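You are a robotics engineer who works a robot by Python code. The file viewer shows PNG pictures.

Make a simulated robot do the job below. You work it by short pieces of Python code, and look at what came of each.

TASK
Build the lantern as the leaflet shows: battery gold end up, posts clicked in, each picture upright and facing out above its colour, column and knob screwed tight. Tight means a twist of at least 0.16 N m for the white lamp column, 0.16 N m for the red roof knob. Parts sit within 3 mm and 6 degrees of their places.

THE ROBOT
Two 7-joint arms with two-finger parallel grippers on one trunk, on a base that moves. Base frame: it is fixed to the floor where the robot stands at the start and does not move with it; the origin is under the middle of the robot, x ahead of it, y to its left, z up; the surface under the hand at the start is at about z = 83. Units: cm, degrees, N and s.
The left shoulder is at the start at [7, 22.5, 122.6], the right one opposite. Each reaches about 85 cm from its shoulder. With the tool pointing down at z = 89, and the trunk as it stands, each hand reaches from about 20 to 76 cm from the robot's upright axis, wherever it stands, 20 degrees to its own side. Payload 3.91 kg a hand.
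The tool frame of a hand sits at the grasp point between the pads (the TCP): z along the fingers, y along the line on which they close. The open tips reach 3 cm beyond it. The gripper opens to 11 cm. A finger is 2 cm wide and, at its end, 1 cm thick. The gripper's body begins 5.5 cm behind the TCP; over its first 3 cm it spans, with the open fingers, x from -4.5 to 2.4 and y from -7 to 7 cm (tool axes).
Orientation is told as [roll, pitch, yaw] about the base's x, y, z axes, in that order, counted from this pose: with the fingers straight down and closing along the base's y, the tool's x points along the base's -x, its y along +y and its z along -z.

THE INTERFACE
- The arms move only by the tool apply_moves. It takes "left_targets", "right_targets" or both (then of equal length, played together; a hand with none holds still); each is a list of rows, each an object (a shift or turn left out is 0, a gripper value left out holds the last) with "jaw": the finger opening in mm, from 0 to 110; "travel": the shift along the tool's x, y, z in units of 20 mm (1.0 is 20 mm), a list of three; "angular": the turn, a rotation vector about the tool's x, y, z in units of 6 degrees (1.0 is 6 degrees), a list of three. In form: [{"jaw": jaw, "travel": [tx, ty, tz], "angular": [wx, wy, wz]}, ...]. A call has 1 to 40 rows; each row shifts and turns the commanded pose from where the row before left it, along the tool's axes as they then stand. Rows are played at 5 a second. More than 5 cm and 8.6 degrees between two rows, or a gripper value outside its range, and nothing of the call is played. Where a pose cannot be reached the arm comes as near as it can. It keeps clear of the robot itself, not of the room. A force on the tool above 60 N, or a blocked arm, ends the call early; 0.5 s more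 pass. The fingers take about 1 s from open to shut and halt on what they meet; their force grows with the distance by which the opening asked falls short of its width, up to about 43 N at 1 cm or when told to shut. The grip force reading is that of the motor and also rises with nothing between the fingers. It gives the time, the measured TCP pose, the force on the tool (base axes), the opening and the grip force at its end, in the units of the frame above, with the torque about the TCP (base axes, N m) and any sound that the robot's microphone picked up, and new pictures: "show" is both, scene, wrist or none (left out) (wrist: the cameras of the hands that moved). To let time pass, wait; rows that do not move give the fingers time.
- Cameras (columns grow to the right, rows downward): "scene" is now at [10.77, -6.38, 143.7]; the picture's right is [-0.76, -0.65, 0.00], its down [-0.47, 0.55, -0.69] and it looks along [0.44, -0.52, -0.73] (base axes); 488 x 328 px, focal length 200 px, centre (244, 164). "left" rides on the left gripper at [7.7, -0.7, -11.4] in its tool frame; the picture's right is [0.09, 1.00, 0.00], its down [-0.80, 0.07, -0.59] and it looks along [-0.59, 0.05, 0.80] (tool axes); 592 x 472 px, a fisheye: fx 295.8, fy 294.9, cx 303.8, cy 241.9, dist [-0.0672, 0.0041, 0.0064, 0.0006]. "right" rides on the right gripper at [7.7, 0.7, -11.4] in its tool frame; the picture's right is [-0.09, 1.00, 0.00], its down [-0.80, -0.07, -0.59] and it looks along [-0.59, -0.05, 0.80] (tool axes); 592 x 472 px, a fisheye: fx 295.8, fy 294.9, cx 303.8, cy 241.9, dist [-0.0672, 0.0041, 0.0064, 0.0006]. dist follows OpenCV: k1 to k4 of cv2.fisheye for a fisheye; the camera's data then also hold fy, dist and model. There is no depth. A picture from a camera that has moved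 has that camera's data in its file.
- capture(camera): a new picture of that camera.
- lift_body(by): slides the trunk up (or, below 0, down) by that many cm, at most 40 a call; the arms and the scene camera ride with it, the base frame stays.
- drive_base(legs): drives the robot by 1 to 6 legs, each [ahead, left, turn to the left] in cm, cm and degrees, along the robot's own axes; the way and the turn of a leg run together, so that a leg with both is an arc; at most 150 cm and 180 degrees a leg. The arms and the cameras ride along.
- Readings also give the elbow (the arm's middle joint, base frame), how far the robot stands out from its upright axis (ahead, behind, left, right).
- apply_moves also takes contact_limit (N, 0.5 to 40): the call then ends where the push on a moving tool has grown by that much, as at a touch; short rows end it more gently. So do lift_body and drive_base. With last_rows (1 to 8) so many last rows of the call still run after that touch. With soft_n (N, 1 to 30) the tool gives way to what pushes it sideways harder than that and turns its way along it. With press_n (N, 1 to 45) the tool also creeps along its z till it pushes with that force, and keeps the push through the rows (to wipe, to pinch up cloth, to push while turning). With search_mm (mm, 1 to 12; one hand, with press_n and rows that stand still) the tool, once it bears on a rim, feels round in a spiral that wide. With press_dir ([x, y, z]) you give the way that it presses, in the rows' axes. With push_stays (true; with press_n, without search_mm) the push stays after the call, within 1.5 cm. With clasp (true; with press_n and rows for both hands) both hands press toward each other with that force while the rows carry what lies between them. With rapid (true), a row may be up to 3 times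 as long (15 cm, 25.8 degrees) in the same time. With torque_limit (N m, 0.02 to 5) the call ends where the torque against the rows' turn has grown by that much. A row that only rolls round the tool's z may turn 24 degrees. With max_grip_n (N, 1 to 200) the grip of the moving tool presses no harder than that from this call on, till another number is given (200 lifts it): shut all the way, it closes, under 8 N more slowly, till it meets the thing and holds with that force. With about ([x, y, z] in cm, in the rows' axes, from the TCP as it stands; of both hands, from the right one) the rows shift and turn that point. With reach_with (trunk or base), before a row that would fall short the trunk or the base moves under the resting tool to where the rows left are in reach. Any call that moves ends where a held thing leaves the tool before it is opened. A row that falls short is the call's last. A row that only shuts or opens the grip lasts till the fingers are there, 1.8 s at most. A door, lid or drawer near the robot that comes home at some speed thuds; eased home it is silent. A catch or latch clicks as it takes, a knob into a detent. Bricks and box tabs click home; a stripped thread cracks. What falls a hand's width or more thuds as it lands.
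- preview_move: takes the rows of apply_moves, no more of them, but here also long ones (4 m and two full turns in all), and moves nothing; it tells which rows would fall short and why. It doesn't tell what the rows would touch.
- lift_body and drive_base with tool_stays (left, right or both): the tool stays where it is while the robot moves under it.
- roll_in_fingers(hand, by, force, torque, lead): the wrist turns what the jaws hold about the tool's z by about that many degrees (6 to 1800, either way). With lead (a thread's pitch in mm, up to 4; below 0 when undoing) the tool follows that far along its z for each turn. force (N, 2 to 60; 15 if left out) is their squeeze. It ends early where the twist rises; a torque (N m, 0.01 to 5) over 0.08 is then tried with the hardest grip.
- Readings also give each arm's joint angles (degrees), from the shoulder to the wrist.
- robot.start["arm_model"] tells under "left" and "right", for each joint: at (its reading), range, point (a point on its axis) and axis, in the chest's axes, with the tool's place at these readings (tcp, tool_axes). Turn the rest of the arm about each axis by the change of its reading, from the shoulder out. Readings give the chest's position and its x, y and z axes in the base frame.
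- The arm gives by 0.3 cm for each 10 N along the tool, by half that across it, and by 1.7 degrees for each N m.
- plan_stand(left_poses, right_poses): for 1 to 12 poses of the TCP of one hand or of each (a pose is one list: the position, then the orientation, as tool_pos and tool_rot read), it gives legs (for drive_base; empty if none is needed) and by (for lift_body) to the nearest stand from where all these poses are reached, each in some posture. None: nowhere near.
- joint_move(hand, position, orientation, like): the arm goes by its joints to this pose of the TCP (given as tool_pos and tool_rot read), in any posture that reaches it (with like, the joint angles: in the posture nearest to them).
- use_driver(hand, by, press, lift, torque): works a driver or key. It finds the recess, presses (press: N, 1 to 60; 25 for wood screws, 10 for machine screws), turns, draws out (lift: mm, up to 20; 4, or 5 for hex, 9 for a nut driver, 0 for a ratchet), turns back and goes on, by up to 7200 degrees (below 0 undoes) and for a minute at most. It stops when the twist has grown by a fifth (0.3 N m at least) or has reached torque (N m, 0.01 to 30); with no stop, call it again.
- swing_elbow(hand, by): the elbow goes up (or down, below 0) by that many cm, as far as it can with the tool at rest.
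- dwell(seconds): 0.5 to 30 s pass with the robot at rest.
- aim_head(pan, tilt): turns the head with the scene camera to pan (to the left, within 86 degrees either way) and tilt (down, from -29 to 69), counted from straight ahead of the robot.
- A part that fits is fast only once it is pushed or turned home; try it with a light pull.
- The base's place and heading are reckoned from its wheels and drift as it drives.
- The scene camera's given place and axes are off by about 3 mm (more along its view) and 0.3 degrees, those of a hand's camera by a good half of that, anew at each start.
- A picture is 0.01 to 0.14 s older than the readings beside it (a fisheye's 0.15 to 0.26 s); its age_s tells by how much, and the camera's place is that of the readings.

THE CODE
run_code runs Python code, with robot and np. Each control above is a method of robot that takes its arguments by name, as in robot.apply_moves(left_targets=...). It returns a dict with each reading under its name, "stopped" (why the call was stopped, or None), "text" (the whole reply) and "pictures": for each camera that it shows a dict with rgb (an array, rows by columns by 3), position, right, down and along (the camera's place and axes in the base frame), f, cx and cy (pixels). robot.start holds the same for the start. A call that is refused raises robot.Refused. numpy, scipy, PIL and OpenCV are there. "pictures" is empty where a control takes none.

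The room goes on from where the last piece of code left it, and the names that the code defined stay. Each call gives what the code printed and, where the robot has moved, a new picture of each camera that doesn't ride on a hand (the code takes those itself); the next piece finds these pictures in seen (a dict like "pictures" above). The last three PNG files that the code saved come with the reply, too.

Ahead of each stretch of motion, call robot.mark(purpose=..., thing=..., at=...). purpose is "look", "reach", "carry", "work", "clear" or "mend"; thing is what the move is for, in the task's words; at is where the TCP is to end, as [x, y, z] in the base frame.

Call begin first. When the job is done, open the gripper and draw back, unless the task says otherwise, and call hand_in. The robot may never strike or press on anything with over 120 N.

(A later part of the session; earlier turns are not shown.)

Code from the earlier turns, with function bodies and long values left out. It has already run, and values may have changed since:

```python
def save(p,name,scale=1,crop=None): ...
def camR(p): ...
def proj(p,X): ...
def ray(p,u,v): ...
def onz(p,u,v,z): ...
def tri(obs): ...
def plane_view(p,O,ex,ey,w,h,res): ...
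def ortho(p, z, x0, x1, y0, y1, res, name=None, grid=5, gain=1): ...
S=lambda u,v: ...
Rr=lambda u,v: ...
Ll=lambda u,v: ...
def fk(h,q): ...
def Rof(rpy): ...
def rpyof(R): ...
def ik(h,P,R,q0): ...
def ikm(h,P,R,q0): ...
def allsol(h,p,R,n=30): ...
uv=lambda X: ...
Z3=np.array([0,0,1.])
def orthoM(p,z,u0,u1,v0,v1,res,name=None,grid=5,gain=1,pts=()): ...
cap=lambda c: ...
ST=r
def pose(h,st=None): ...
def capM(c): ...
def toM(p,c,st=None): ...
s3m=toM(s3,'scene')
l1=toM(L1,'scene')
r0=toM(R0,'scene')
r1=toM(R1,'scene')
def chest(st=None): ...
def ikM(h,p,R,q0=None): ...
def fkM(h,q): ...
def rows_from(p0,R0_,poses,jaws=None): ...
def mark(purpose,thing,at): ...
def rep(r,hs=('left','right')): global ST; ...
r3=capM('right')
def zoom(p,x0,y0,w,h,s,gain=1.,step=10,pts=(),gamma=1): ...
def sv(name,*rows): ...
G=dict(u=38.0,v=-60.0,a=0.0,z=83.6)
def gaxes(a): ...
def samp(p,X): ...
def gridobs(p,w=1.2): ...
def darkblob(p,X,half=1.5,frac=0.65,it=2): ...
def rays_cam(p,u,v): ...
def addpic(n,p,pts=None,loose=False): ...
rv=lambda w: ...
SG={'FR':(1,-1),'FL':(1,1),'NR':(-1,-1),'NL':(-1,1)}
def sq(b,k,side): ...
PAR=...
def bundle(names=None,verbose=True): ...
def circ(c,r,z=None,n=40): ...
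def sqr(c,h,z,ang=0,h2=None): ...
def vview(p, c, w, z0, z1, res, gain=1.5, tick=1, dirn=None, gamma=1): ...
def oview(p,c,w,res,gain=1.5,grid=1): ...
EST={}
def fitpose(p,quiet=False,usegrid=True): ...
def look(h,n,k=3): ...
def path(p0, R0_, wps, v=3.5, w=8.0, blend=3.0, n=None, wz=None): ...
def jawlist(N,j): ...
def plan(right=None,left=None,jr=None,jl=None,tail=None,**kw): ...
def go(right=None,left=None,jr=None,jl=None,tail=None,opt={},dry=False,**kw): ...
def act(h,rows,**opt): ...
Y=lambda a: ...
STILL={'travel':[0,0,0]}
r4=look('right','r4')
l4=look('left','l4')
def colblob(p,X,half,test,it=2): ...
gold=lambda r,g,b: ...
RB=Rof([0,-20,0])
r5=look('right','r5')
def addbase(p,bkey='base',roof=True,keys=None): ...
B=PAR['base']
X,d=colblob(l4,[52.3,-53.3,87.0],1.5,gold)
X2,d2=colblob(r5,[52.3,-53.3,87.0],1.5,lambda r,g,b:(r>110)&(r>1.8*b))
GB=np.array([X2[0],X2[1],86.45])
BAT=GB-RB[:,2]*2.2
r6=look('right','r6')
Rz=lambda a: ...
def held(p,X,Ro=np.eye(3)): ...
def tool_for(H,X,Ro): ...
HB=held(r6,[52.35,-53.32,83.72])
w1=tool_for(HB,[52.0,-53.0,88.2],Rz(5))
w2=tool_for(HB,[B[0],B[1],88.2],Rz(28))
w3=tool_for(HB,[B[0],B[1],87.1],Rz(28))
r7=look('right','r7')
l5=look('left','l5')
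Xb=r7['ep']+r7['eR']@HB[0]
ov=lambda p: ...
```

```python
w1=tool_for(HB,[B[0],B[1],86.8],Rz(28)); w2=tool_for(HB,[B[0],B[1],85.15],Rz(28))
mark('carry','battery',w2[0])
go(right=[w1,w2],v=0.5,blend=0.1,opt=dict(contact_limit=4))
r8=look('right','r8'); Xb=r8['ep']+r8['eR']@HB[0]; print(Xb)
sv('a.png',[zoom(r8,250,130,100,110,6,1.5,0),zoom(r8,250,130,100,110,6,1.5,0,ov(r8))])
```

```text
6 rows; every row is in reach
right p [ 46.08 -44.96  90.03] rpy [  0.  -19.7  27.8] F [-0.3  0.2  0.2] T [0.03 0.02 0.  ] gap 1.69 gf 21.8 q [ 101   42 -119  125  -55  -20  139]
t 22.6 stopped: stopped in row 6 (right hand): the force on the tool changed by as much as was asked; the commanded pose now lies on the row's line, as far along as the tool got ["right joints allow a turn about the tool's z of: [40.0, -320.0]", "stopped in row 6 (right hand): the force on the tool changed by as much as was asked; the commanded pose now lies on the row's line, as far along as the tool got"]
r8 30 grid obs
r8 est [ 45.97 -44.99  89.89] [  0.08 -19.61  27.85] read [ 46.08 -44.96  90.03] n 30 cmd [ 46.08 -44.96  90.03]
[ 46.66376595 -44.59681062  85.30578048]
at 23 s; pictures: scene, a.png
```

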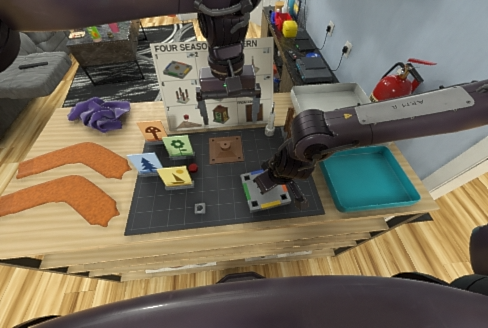

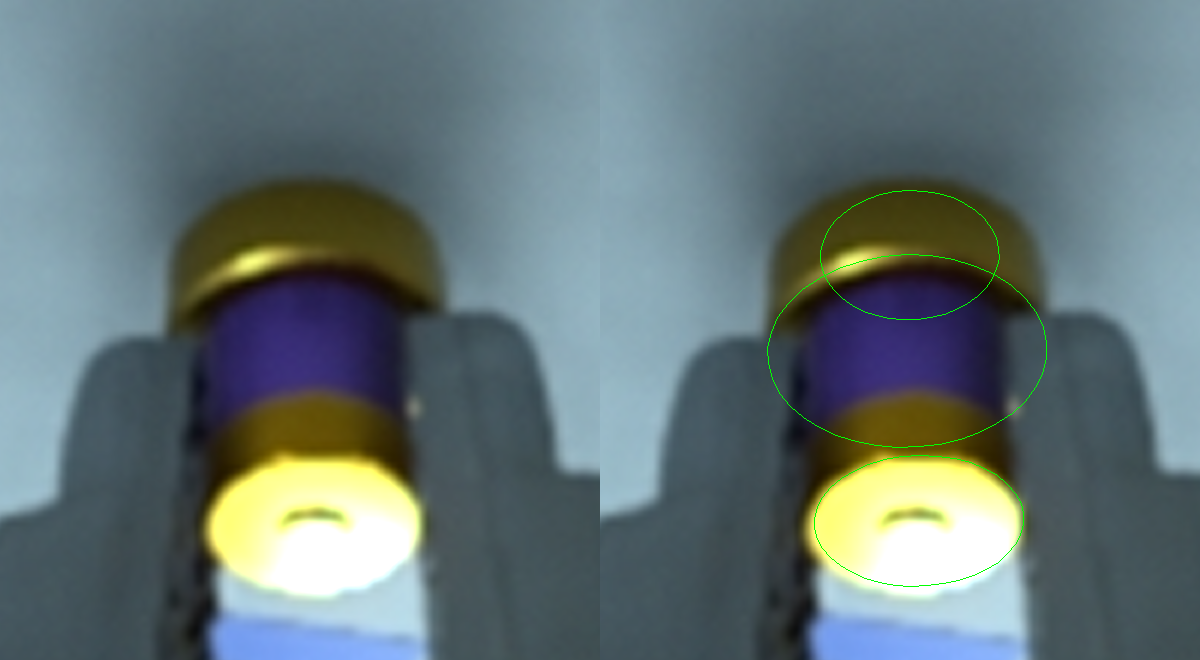

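```python
mark('clear','battery',EST['right'][0])
act('right',[{'jaw':42}])
r9=look('right','r9'); addbase(r9)
sv('a.png',[zoom(r9,250,130,100,110,6,1.5,0),zoom(r9,250,130,100,110,6,1.5,0,ov(r9))])
sv('b.png',[oview(p,(B[0],B[1],85.7),2,100,3) for p in (r5,r3,l4)])
def Rdir(z,xhint):
    z=np.array(z,float); z/=np.linalg.norm(z); x=np.array(xhint,float); x=x-z*(x@z); x/=np.linalg.norm(x); return np.array([x,np.cross(z,x),z]).T
eu,ev=gaxes(B[3])
for az in (-75,-60,-45):
  for tilt in (45,55,65):
    z=[np.sin(np.radians(tilt))*np.cos(np.radians(az)),np.sin(np.radians(tilt))*np.sin(np.radians(az)),-np.cos(np.radians(tilt))]
    for nm,xh in (('camup',[0,0,1]),('camnear',np.cross(z,[0,0,1])),('camfar',-np.cross(z,[0,0,1]))):
        R=Rdir(z,xh); tip=B[:3]+5*ev+[0,0,0.8]; p=tip-R[:,2]*2.77
        q,e=ikM('left',p,R,[80,20,-100,100,0,-30,0]); print(az,tilt,nm,q.round(0),round(e,2),fkM('left',q)[2][3].round(0))
```

```text
right p [ 46.06 -44.96  90.04] rpy [  0.1 -19.7  27.8] F [-0.2  0.3 -0.2] T [-0.01 -0.    0.  ] gap 4.16 gf 0.0 q [ 101   42 -119  125  -55  -20  139]
t 23.4 stopped: None ["right joints allow a turn about the tool's z of: [40.0, -320.0]"]
r9 29 grid obs
r9 est [ 45.97 -45.07  89.93] [  0.13 -19.59  27.86] read [ 46.06 -44.96  90.04] n 29 cmd [ 45.97 -44.99  89.89]
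   FR [0.18 0.59] 2.45 False   FL [ 0.21 -0.3 ] 1.22 False   NR [-0.01  0.01] 1.89 True   NL [-0.01  0.03] 1.89 True
-75 45 camup [  81.   40. -111.  115.  -21.  -11. -104.] 0.0 [ 36.   6. 118.]
-75 45 camnear [ 25.  31. -44. 111. -60. -28. 139.] 0.0 [24.  3. 99.]
-75 45 camfar [ 68.  43. -97. 114. -30. -13. -20.] 0.0 [ 34.   7. 114.]
-75 55 camup [  74.   45. -112.  114.   -8.   -7. -114.] 0.0 [ 33.   8. 116.]
-75 55 camnear [ 13.  30. -35. 111. -54. -21. 126.] 0.0 [19.  3. 97.]
-75 55 camfar [ 58.  48. -93. 114. -19.  -8. -31.] 0.0 [ 30.   9. 111.]
-75 65 camup [  62.   49. -106.  112.   -0.    1. -124.] 0.0 [ 31.  10. 112.]
-75 65 camnear [  9.  34. -37. 110. -43.  -8. 119.] 0.0 [18.  5. 98.]
-75 65 camfar [ 41.  50. -81. 112. -14.  -0. -43.] 0.0 [ 26.  10. 107.]
-60 45 camup [  75.   40. -108.  120.  -21.  -29.  -95.] 0.0 [ 35.   6. 116.]
-60 45 camnear [  1.  13. -25. 117. -60. -51. 127.] 0.0 [15. -5. 93.]
-60 45 camfar [ 64.  42. -96. 119. -26. -30. -11.] 0.0 [ 33.   7. 112.]
-60 55 camup [  71.   44. -114.  120.    0.  -26. -110.] 0.0 [ 33.   8. 114.]
-60 55 camnear [ -2.  24. -30. 118. -41. -36. 119.] 0.0 [13. -0. 95.]
-60 55 camfar [ 42.  47. -82. 120. -14. -27. -33.] 0.0 [ 27.   9. 107.]
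-60 65 camup [  59.   48. -111.  117.   14.  -18. -124.] 0.0 [ 30.   9. 111.]
-60 65 camnear [  3.  38. -44. 117. -21. -19. 120.] 0.0 [15.  6. 98.]
-60 65 camfar [ 44.  50. -92. 118.   5. -17. -41.] 0.0 [ 27.  10. 107.]
-45 45 camup [  70.   37. -105.  122.  -22.  -47.  -84.] 0.0 [ 36.   5. 113.]
-45 45 camnear [ -9.  12. -33. 122. -22. -61. 106.] 0.0 [ 9. -6. 93.]
-45 45 camfar [ 58.  39. -93. 122. -25. -48.  -3.] 0.0 [ 33.   6. 109.]
-45 55 camup [  66.   40. -115.  122.   11.  -45. -109.] 0.0 [ 34.   6. 112.]
-45 55 camnear [ -4.  27. -44. 122.  -9. -44. 112.] 0.0 [12.  1. 95.]
-45 55 camfar [ 50.  43. -98. 122.   7. -44. -30.] 0.0 [ 30.   8. 107.]
-45 65 camup [  56.   41. -116.  119.   33.  -35. -129.] 0.0 [ 31.   7. 109.]
-45 65 camnear [  2.  37. -56. 120.   7. -29. 113.] 0.0 [14.  5. 98.]
-45 65 camfar [ 37.  44. -95. 120.  24. -32. -49.] 0.0 [ 26.   8. 104.]
at 23 s; pictures: scene, a.png, b.png
```

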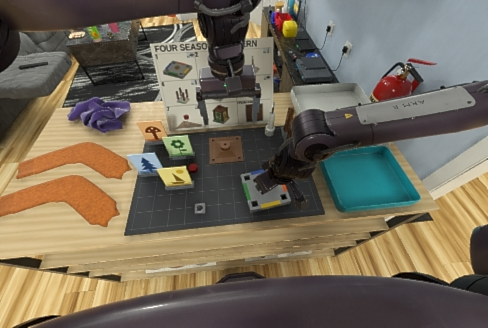

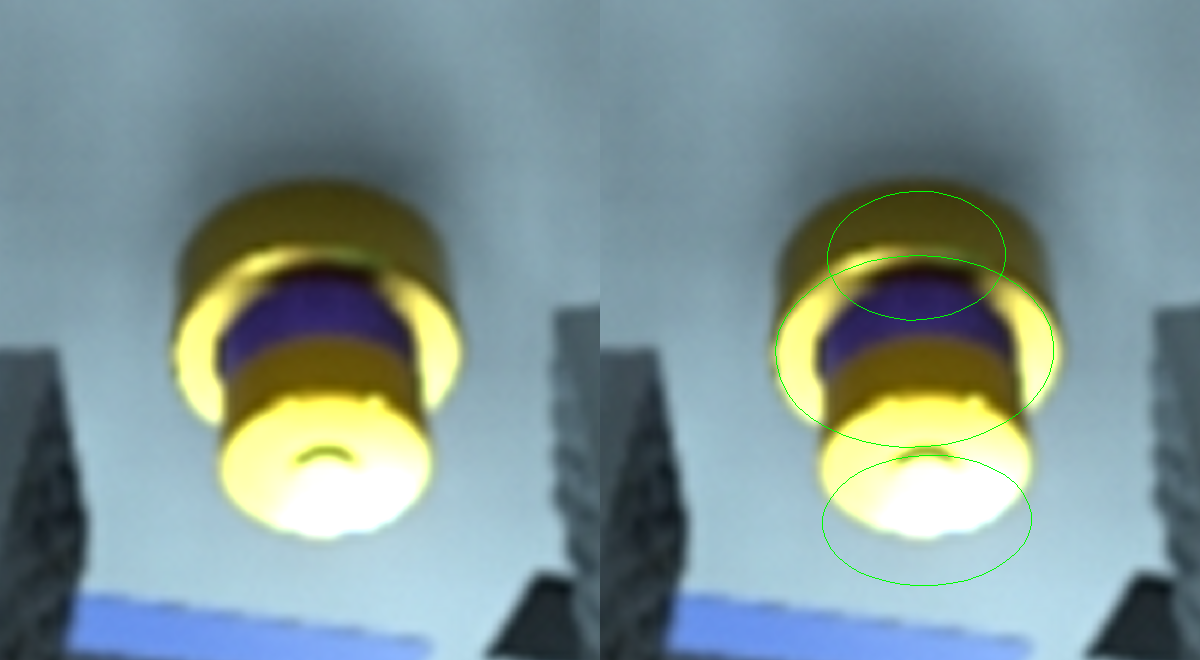

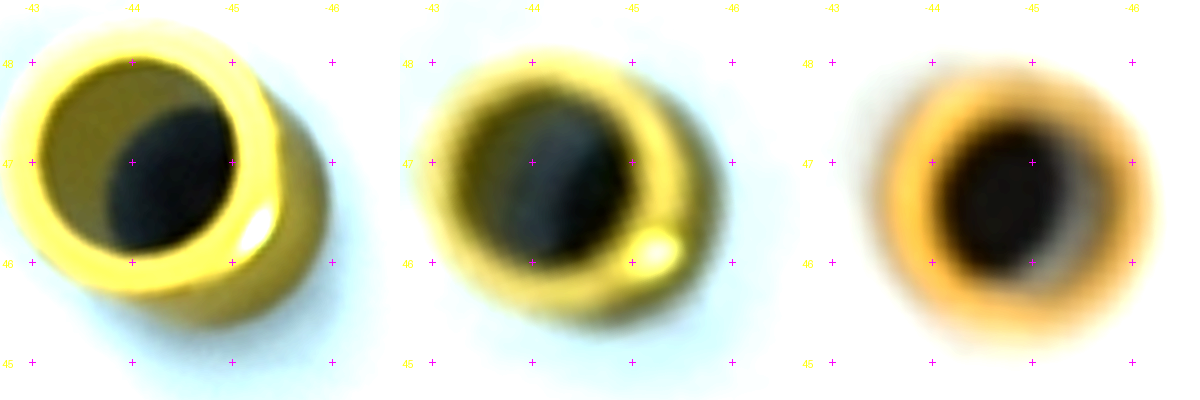

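```python
for z in (87.6,87.9): print(colblob(r9,[B[0],B[1],z],0.95,lambda r,g,b:(r>150)&(g>130),1))
from scipy.spatial import cKDTree
def boxpts(x0,x1,y0,y1,z0,z1,d=0.7):
    a=[np.linspace(l,h,max(2,int((h-l)/d)+2)) for l,h in ((x0,x1),(y0,y1),(z0,z1))]
    P_=np.stack(np.meshgrid(*a,indexing='ij'),-1); m=np.ones(P_.shape[:3],bool); m[1:-1,1:-1,1:-1]=False; return P_[m]
def cylpts(r,z0,z1): return np.vstack([circ((0,0,z),r,n=int(8+r*6)) for z in np.linspace(z0,z1,int(z1-z0)+2)])
BODY=np.vstack([boxpts(-4.5,2.4,-7,7,-8.5,-5.5),boxpts(-4.5,4,-6,6,-13.5,-8.5),cylpts(4.8,-28,-13.5),boxpts(6,11,-3,3,-15.5,-9.8)])
def handpts(p,R,gap=None):
    P_=BODY
    if gap is not None:
        g=gap/2; P_=np.vstack([P_,boxpts(-1,1,g,g+1,-1.5,2.9),boxpts(-1,1,-g-1,-g,-1.5,2.9),boxpts(-1,1,g,g+1.6,-5.5,-1.5),boxpts(-1,1,-g-1.6,-g,-5.5,-1.5)])
    return p+P_@R.T
OBS={}
for i in range(4): OBS['post%d'%i]=boxpts(-.9,.9,-.9,.9,84,96.6)+[56.1+4.65*i,-57.3,0]
for k,(a,b) in dict(yel=(51.4,-17.3),blue=(57.4,-8),green=(63.2,-17.3),orange=(71,-8.5)).items(): OBS[k]=boxpts(-.2,.2,-4.1,4.1,84,94.4)+[a,b,0]
OBS['block']=boxpts(40.5,43.7,-25.5,-22.3,84,85.4); OBS['knob']=cylpts(1.6,84,87)+[56.8,-22,0]
OBS['col']=np.vstack([cylpts(1.1,84,95),cylpts(.3,95,99.5)])+[70.6,-51,0]
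OBS['leaflet']=np.array([[76.5+17*t,v,84+25*t] for t in np.linspace(0,1,40) for v in np.linspace(-54,-11,50)])
OBS['tray']=boxpts(36,56,-90,-64,84,88.5,1.2); OBS['tray2']=boxpts(57,85,-92,-63,84,90,1.2)
def clear(right=None,left=None,gr=None,gl=None,skip=(),**kw):
    W={h:w_ for h,w_ in (('right',right),('left',left)) if w_}; N=max(len(path(*EST[h],W[h],**kw)) for h in W)
    Ps={h:(path(*EST[h],W[h],**dict(kw,n=N)) if h in W else [EST[h]]*N) for h in ('left','right')}
    g=dict(right=gr or ST['right_finger_gap'],left=gl or ST['left_finger_gap']); T={k:cKDTree(v) for k,v in OBS.items() if k not in skip}; out={}
    for i in range(N):
        H={h:handpts(*Ps[h][i],g[h]) for h in Ps}
        ds={'hands':cKDTree(H['left']).query(H['right'])[0].min()}
        for h in W:
            for k,t in T.items(): ds[h[0]+':'+k]=t.query(H[h],distance_upper_bound=6)[0].min()
        for k,d in ds.items():
            if d<out.get(k,(99,))[0]: out[k]=(round(float(d),1),i)
    print('clearances of',N,{k:v for k,v in out.items() if v[0]<4 or k=='hands'})
    for h in W:
        q=np.array(ST[h+'_joint angles'],float); qs=[]
        for p,R in Ps[h]: q,e=ikM(h,p,R,q); qs.append(np.r_[q,e])
        print(h,'qmin',np.min(qs,0).round(0),'qmax',np.max(qs,0).round(0))
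tl=np.radians(45); RL=Rdir(-ev*np.sin(tl)-Z3*np.cos(tl),[0,0,-1]); HOLD=B[:3]+5.4*ev-RL@[0.95,0,2.85]
COL=np.array([70.6,-51,0])
p0,R0r=EST['right']
WR=[(p0+[0,-0.5,4],R0r),([50,-53,103],Rof([0,-10,35])),([69.5,-51,104.5],Y(45))]
WL=[([52,-28,107],Rof([0,-6,-25])),(HOLD+ev*6+[0,0,9],Rof([0,-30,-65])),(HOLD+[0,0,1.2],RL)]
print(rpyof(RL),HOLD)
clear(WR,WL,gl=8); go(WR,WL,dry=True)
sv('b.png',[vview(p,COL,3,82,102,45) for p in (r0,l1,r1,s3m)])
```

```text
(array([ 46.9158292 , -44.47818368,  87.6       ]), np.float64(1.5972846596441281))
(array([ 46.74125354, -44.5554275 ,  87.9       ]), np.float64(1.7646692175942367))
[  0.         -45.         -82.68171188] [ 45.76851965 -37.98256206  88.38920418]
clearances of 14 {'hands': (7.5, 2), 'r:post0': (3.9, 7), 'r:col': (2.1, 12), 'l:block': (3.3, 13)}
right qmin [  92.    3. -139.   43.  -72.  -22.   82.    0.] qmax [ 124.   50. -106.  126.  -63.   49.  137.    0.]
left qmin [  56.    4. -118.   81.  -71.  -13.   60.    0.] qmax [127.  45. -78. 125. -45.  39. 162.   0.]
14 rows; every row is in reach
at 23 s; pictures: scene, b.png
```

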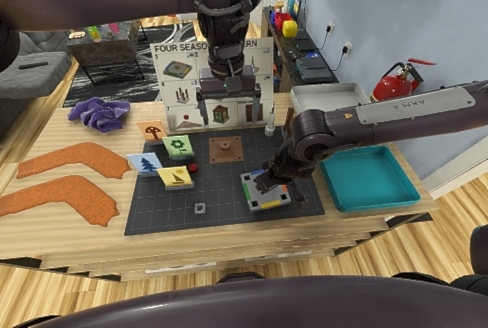

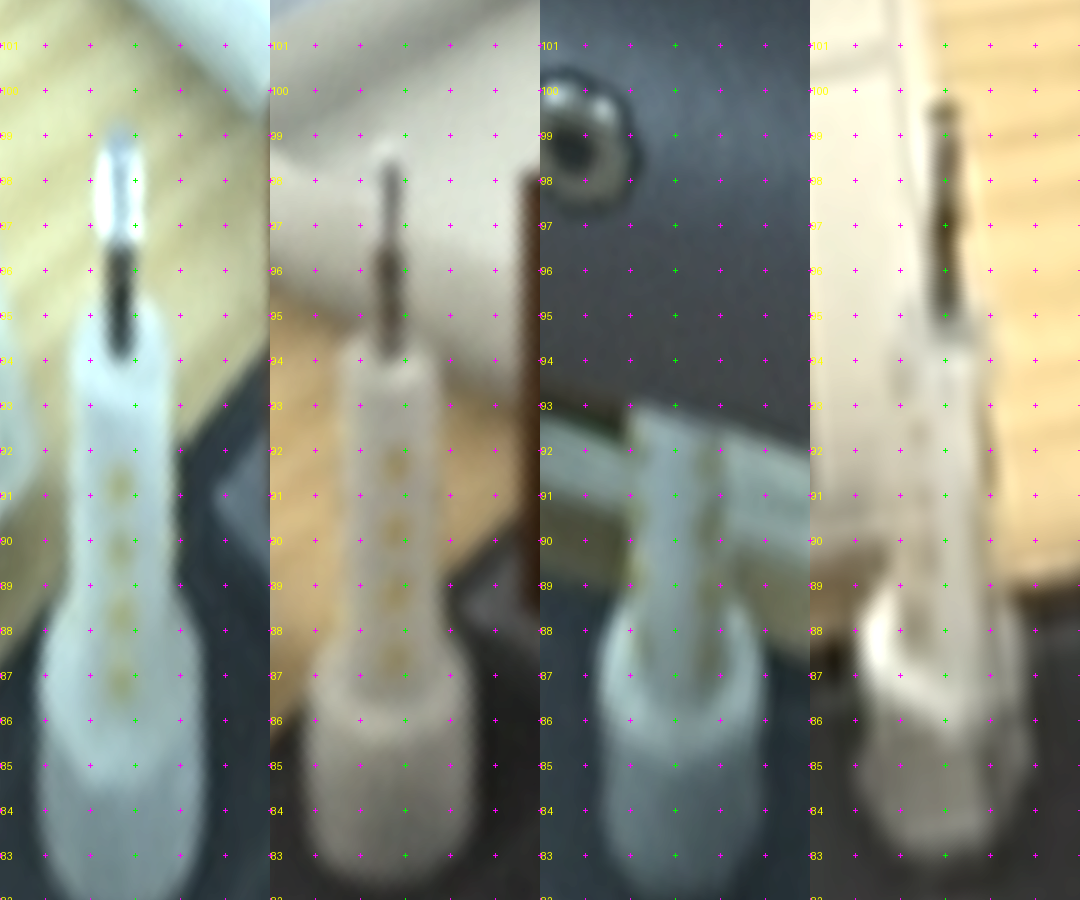

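```python
WR=[(p0+[0,-0.5,4],R0r),([50,-53,103.5],Rof([0,-10,35])),([70.6,-50.8,104],Y(45))]
mark('reach','white lamp column',WR[-1][0])
go(WR,WL,jr=[(0.3,46)],jl=[(0.1,30)],v=3.2,w=7)
r10=look('right','r10'); l6=look('left','l6'); addbase(r10)
save(r10,'a.png',2); save(l6,'b.png',2)
COL=np.array([70.8,-50.8,0])
sv('c.png',[vview(p,COL,3,82,102,45) for p in (r0,l1,r1,r10)])
```

```text
16 rows; every row is in reach
right p [ 70.52 -50.75 104.12] rpy [-0.4  0.  45. ] F [0.1 0.6 0.2] T [-0.02 -0.02 -0.02] gap 4.59 gf 0.1 q [ 110    1 -139   38  -74   50   80]
left p [ 45.7  -37.98  89.68] rpy [  0.2 -45.  -82.7] F [-0.1 -0.1 -0.2] T [ 0.   -0.01 -0.03] gap 3.02 gf 0.1 q [  95   35 -125  114  -14   -2   79]
t 27.8 stopped: None ["left joints allow a turn about the tool's z of: [260.0, -110.0]", "right joints allow a turn about the tool's z of: [100.0, -260.0]"]
r10 33 grid obs
r10 est [ 70.64 -50.88 104.11] [-0.28 -0.07 44.92] read [ 70.52 -50.75 104.12] n 33 cmd [ 70.6 -50.8 104. ]
l6 14 grid obs
l6 est [ 45.9  -37.76  89.51] [  0.25 -45.03 -82.62] read [ 45.7  -37.98  89.68] n 14 cmd [ 45.77 -37.98  89.59]
   FR [0.01 0.03] 1.87 True   FL [-0.    0.03] 1.88 True   NL [0.01 0.04] 1.78 True  rFR [-0.05 -0.02] 0.81 True  rFL [-0.03  0.01] 0.77 True  rNR [-0.02 -0.02] 0.8 True  rNL [-0.01  0.01] 0.82 True
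at 28 s; pictures: scene, a.png, b.png, c.png
```

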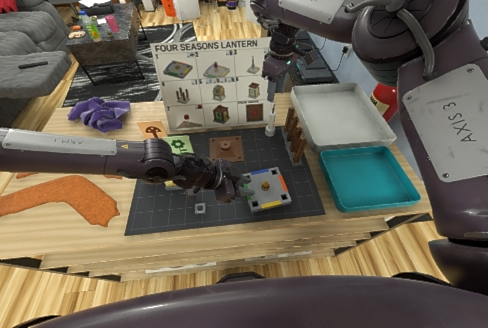

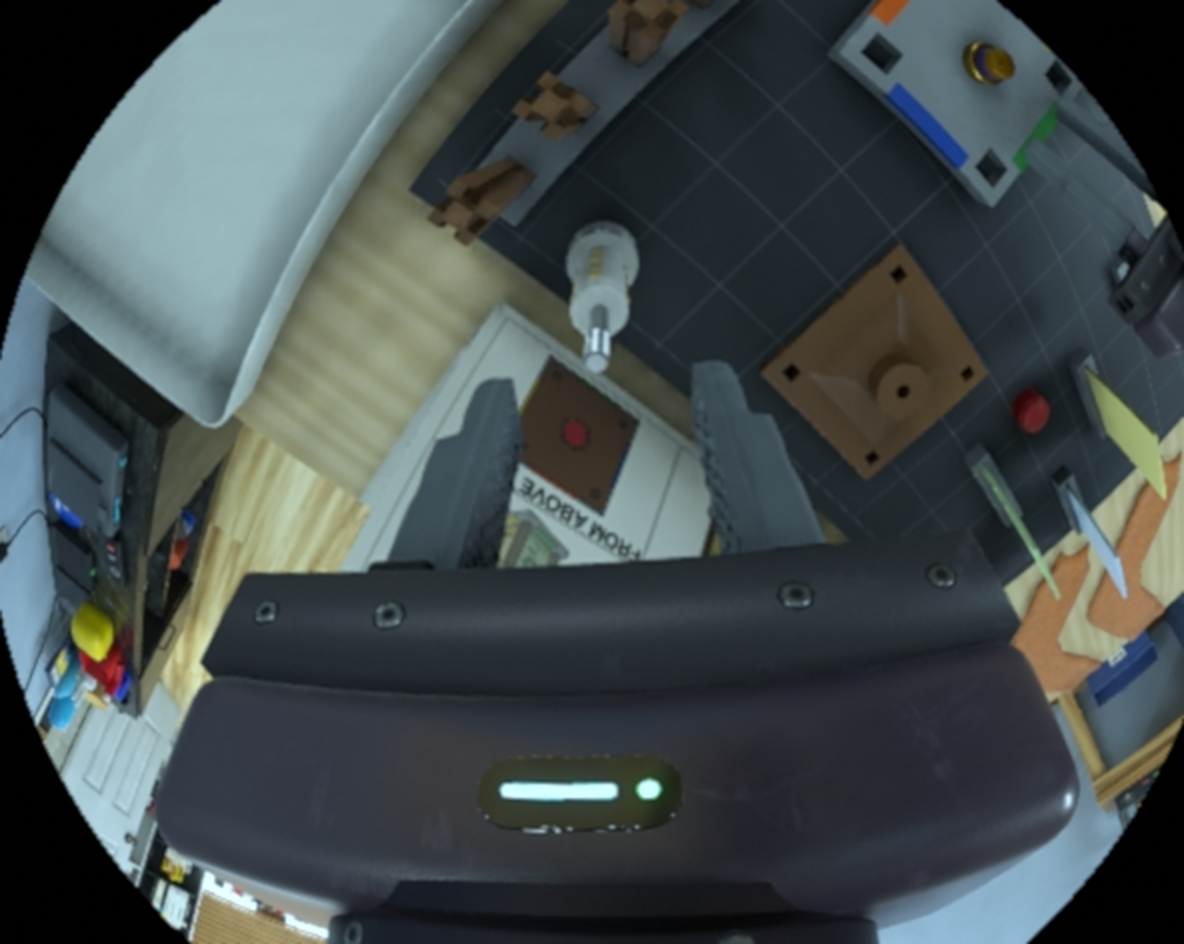

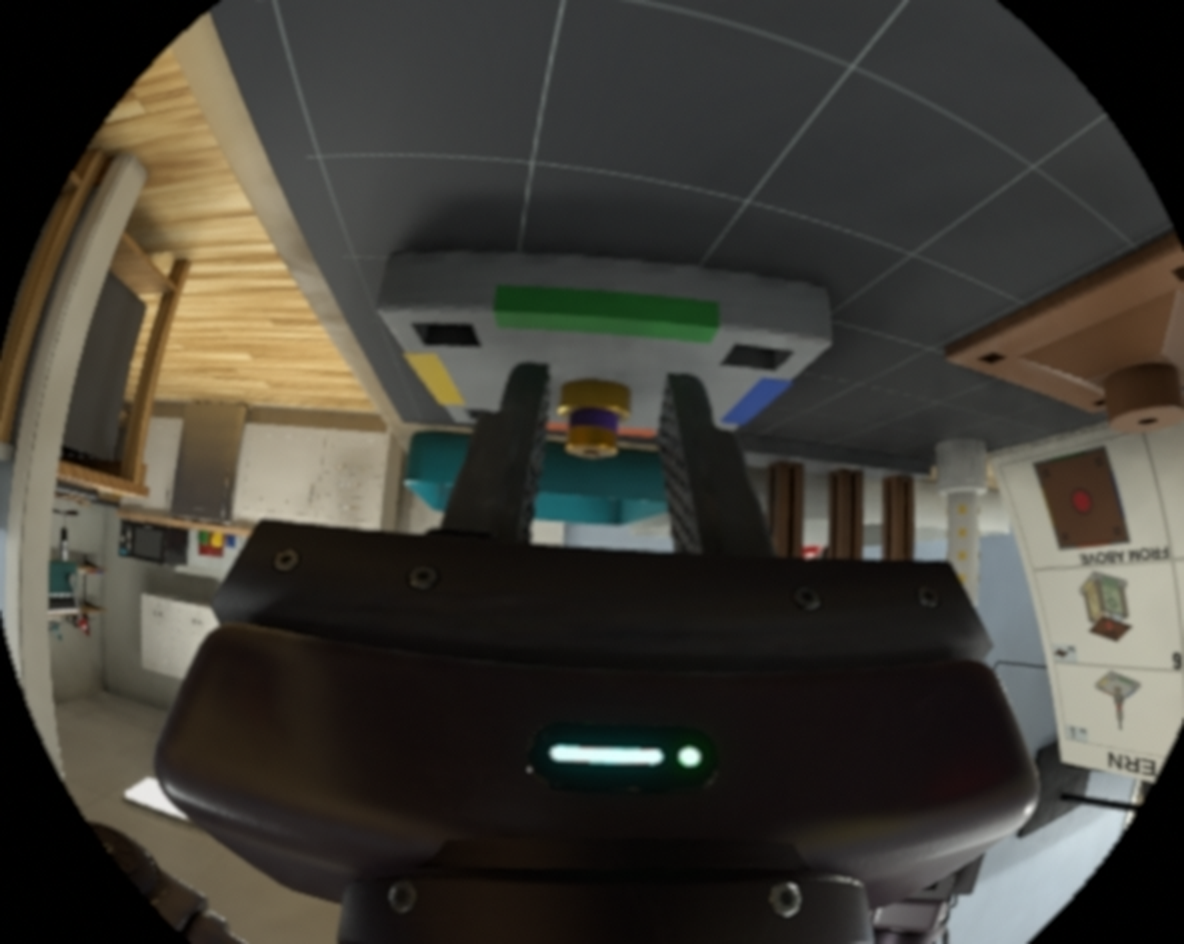

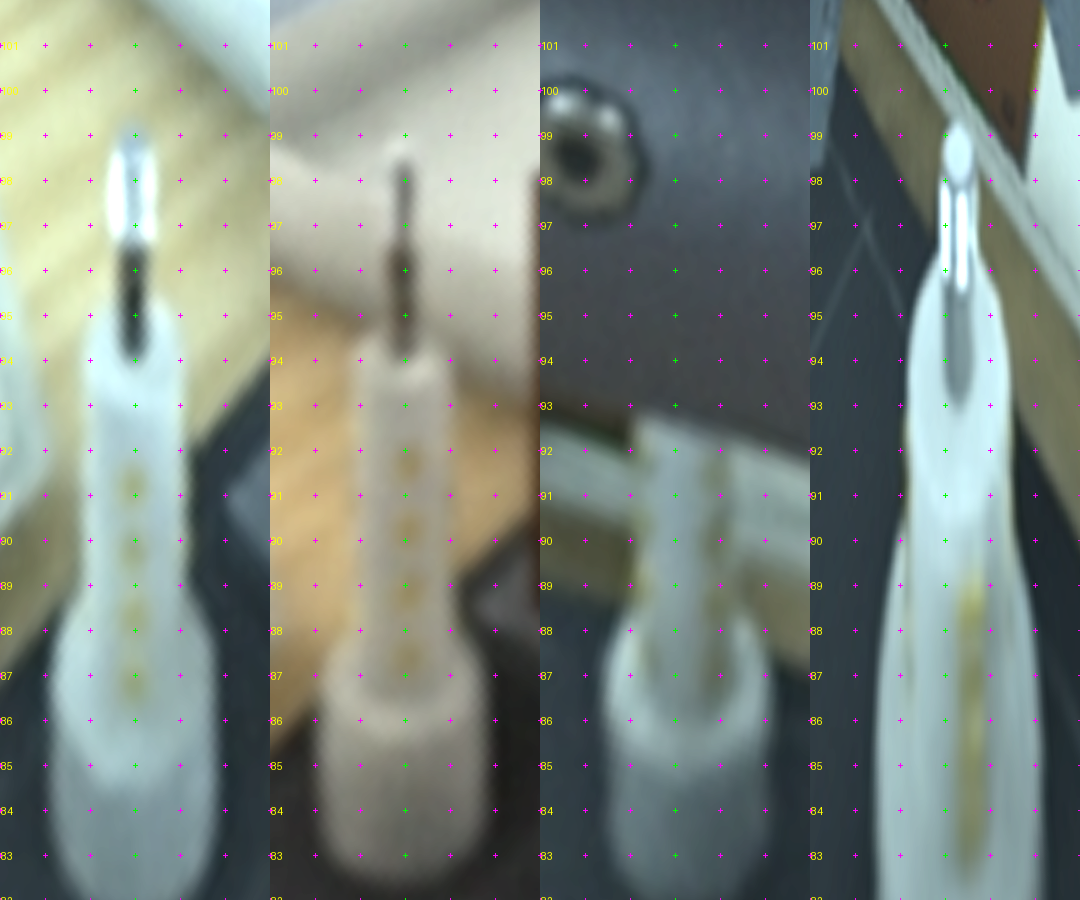

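```python
addbase(l6,roof=False,keys=['FL','NL']); addbase(r8)
bundle(); B=PAR['base']
for h,p in (('right',r10),('left',l6)): fitpose(p); EST[h]=(p['ep'],p['eR']); print(p['ep'].round(2))
COL=np.array([71.0,-51.0,0])
sv('a.png',[vview(p,COL,3,82,102,45,1.1) for p in (r0,l1,l6,r10)])
ovc=lambda p,C:[proj(p,circ(C,r_,C[2]+z)) for r_,z in ((1.75,0),(1.75,2.8),(1.1,10.2),(.3,14.8))]
COL[2]=G['z']
sv('b.png',[zoom(r10,260,100,80,100,8,1.2,0,ovc(r10,COL)),zoom(l6,440,200,80,100,8,1.2,0,ovc(l6,COL))])
sv('c.png',[np.array(ortho(r10,z,58,73,-60,-54,65,None,1,2)) for z in (95,95.4,95.8)])
```

```text
FL [ 0.01 -0.06] 1.9 True   NL [-0.01 -0.06] 1.9 True
   FR [ 0.04 -0.02] 1.89 True   FL [0.22 0.34] 2.22 False   NR [-0.01  0.01] 1.89 True   NL [-0.01  0.03] 1.89 True
left [-0.06  0.1  -0.21 -0.08 -0.04  0.27] +- [0.02 0.02 0.07 0.04 0.04 0.06]
right [-0.27  0.04  0.29  0.04 -0.06 -0.08] +- [0.02 0.02 0.07 0.03 0.04 0.05]
grid [ 38.07 -59.63  83.94  -0.51   5.  ] +- [0.03 0.03 0.06 0.05 0.  ]
base [ 46.58 -44.67  85.93   7.24] +- [0.02 0.02 0.06 0.07]
roof [ 64.49 -33.41  84.54  -0.62] +- [0.03 0.03 0.07 0.1 ]
side [9.19] +- [0.01]
tip [2.67 0.95] +- [0.08 0.01]
so [ 2.22  4.61 -6.56] +- [0.11 0.1  0.12]
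si [ 2.19  2.55 -6.52] +- [0.1  0.05 0.12]
Pr8 [-0.05  0.01 -0.09 -0.04  0.03  0.04] +- [0.03 0.03 0.03 0.04 0.06 0.04]
Pr9 [-0.05 -0.02 -0.17  0.01  0.04 -0.02] +- [0.03 0.03 0.03 0.04 0.06 0.04]
Pr10 [ 0.06  0.07  0.04  0.03 -0.09  0.02] +- [0.04 0.04 0.04 0.06 0.07 0.04]
Pl6 [ 0.02 -0.12  0.01 -0.02 -0.03  0.  ] +- [0.03 0.05 0.03 0.06 0.06 0.06]
{'prleft': 0.8, 'gleft': 0.7, 'prright': 1.0, 'gright': 0.5, 'misc': 0.8, 'pl2': 0.6, 'Gl2': 0.6, 'Fl2': 0.4, 'pl3': 1.3, 'Gl3': 0.6, 'Fl3': 0.4, 'pr2': 0.4, 'Gr2': 0.3, 'Fr2': 0.3, 'pr3': 1.4, 'Gr3': 0.4, 'Fr3': 0.3, 'pl1': 0.5, 'Gl1': 0.6, 'Fl1': 0.4, 'pr0': 0.7, 'Gr0': 0.6, 'Fr0': 0.4, 'pr1': 0.9, 'Gr1': 0.7, 'Fr1': 0.2, 'pr4': 0.8, 'Gr4': 0.3, 'Fr4': 0.4, 'pl4': 1.3, 'Gl4': 0.6, 'Fl4': 0.4, 'pr5': 1.3, 'Gr5': 0.5, 'Fr5': 0.4, 'pr6': 0.7, 'Gr6': 0.4, 'pr7': 0.8, 'Gr7': 0.5, 'Fr7': 0.6, 'pl5': 1.3, 'Gl5': 0.5, 'pr8': 0.7, 'Gr8': 0.5, 'Fr8': 0.4, 'pr9': 1.0, 'Gr9': 0.5, 'Fr9': 0.2, 'pr10': 0.9, 'Gr10': 0.5, 'Fr10': 0.5, 'pl6': 1.1, 'Gl6': 0.3, 'Fl6': 0.5}
[ 70.59 -50.86 104.11]
[ 45.88 -37.89  89.63]
at 28 s; pictures: a.png, b.png, c.png
```

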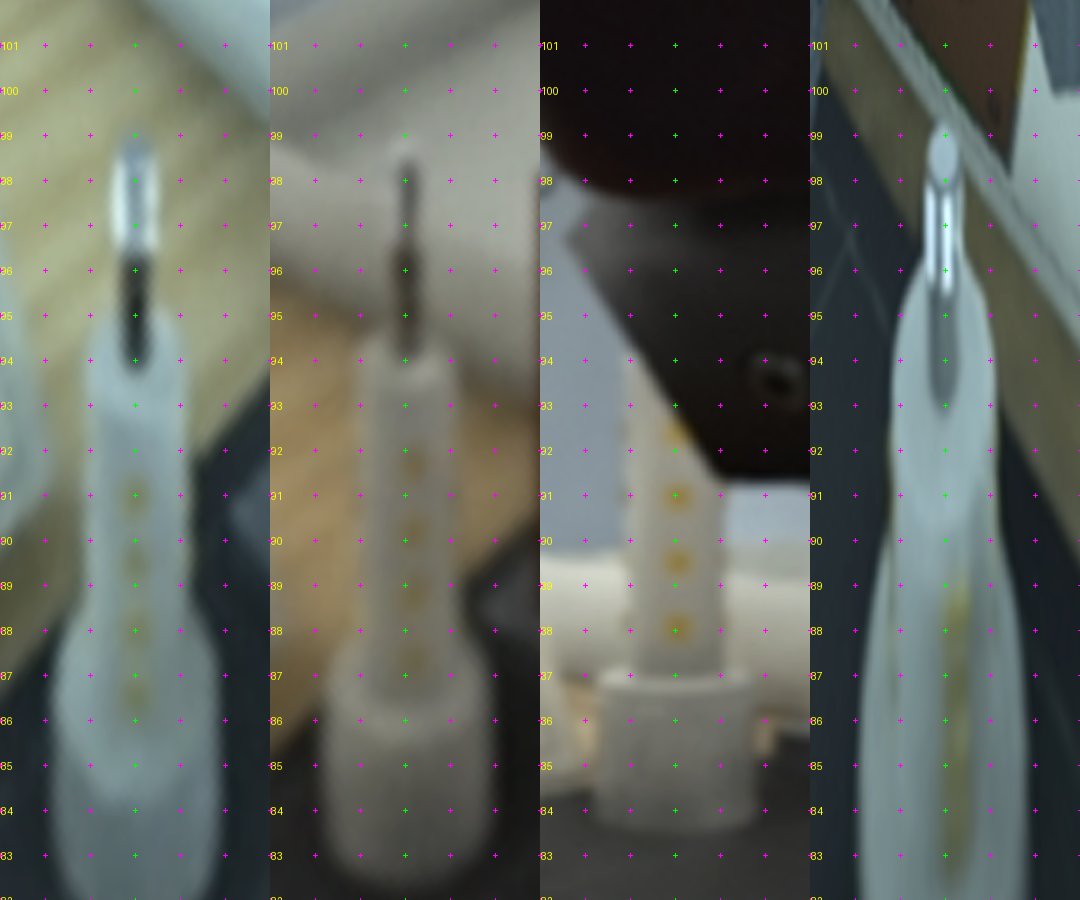

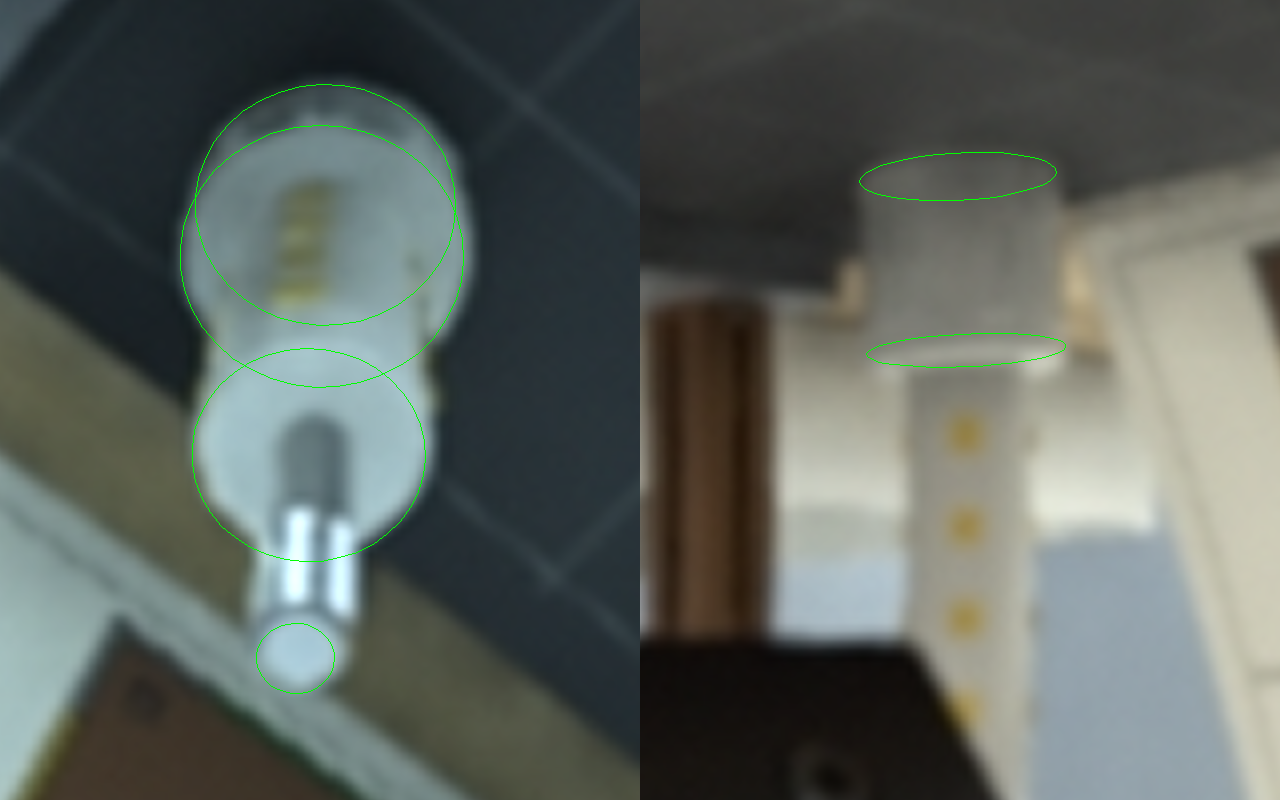

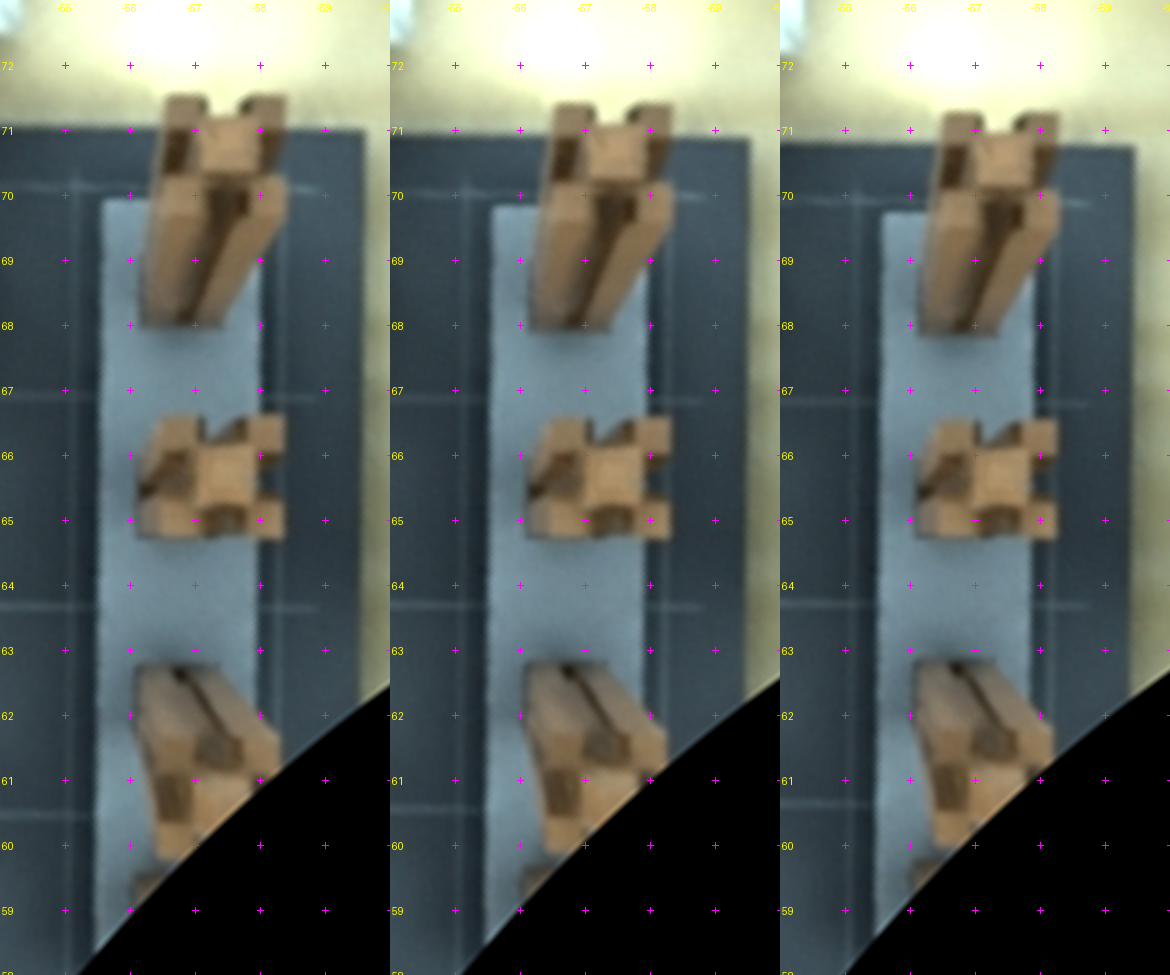

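```python
COL=np.array([70.97,-50.97,G['z']]); TC=np.array([COL[0],COL[1],94.1])
mark('reach','white lamp column',TC)
go(right=[(TC+[0,0,6],Y(45)),(TC,Y(45))],v=2.5)
r11=look('right','r11'); sv('a.png',[zoom(r11,240,110,130,180,5,1.2,0,ovc(r11,COL))])
```

```text
6 rows; every row is in reach
right p [ 70.96 -50.91  93.96] rpy [-0.1 -0.2 45. ] F [0.1 0.3 0.5] T [ 0.02 -0.03 -0.03] gap 4.59 gf 0.0 q [  99    2 -136   36  -67   41   84]
t 29.8 stopped: None ["right joints allow a turn about the tool's z of: [100.0, -260.0]"]
r11 17 grid obs
r11 est [ 70.9  -50.92  94.09] [ 0.1  -0.16 44.85] read [ 70.96 -50.91  93.96] n 17 cmd [ 70.97 -50.97  94.1 ]
at 30 s; pictures: scene, a.png
```

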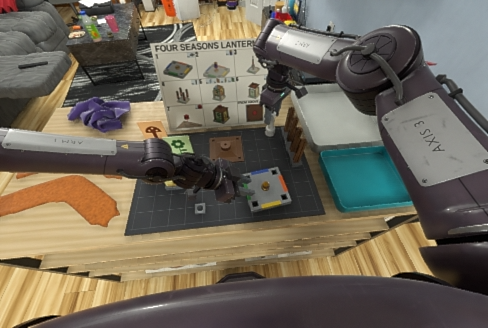

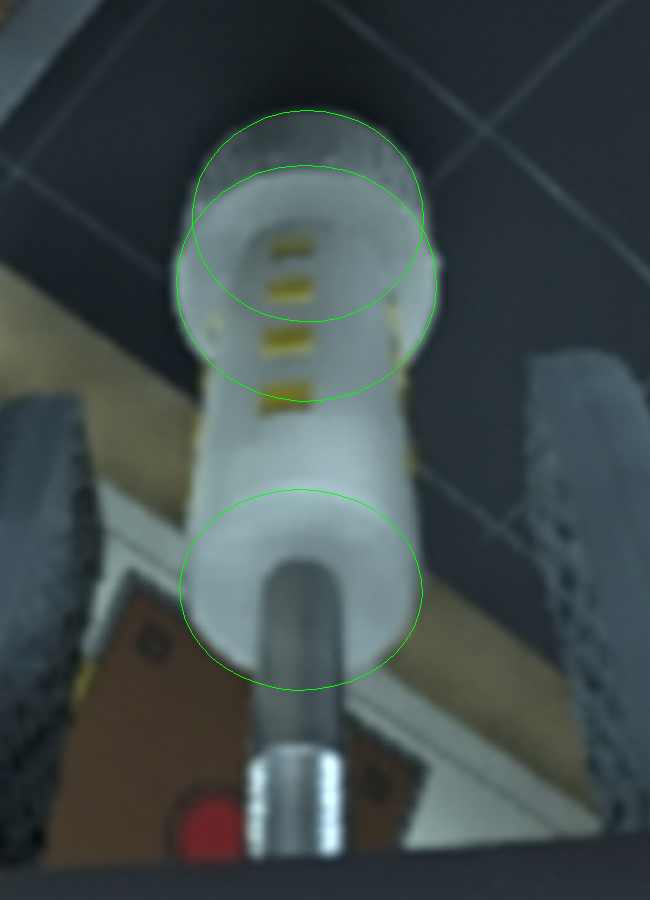

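```python
act('right',[{'jaw':0}],max_grip_n=30)
mark('work','lantern base',HOLD)
pl,Rl=EST['left']; dn=list(map(float,Rl.T@[0,0,-1]))
rows=rows_from(pl,Rl,[(pl+[0,0,-0.45],Rl),(pl+[0,0,-0.9],Rl)])+[STILL]*3
act('left',rows,press_n=12,press_dir=dn,push_stays=True)
r12=look('right','r12'); l7=look('left','l7'); addbase(l7,roof=False,keys=['FL','NL'])
sv('a.png',[zoom(r12,240,110,130,180,5,1.2,0,ovc(r12,COL)),zoom(l7,440,170,90,120,7.5,1.2,0,ovc(l7,COL))]); save(l7,'b.png',2)
```

```text
right p [ 70.93 -50.81  94.24] rpy [ 0.  -0.1 45. ] F [-0.3  0.3  2.1] T [ 0.03 -0.02 -0.03] gap 2.11 gf 27.9 q [  99    2 -136   35  -67   42   83]
t 31.2 stopped: None ["right joints allow a turn about the tool's z of: [100.0, -260.0]"]
left p [ 45.77 -38.04  88.52] rpy [  0.2 -46.  -82.6] F [ 0.3 -0.6 11.6] T [-0.14  0.1   0.02] gap 3.05 gf 0.0 q [  93   35 -125  113  -12   -2   77]
t 32.5 stopped: None ["left joints allow a turn about the tool's z of: [260.0, -110.0]"]
r12 17 grid obs
r12 est [ 70.84 -50.8   94.17] [ 0.31  0.02 44.94] read [ 70.86 -50.69  94.11] n 17 cmd [ 70.9  -50.92  94.09]
l7 12 grid obs
l7 est [ 45.91 -38.09  88.59] [  0.3  -45.92 -82.77] read [ 45.77 -38.04  88.52] n 12 cmd [ 45.88 -37.89  89.63]
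   FL [-0.04  0.  ] 1.89 True   NL [0.03 0.05] 1.9 True
at 33 s; pictures: scene, a.png, b.png
```

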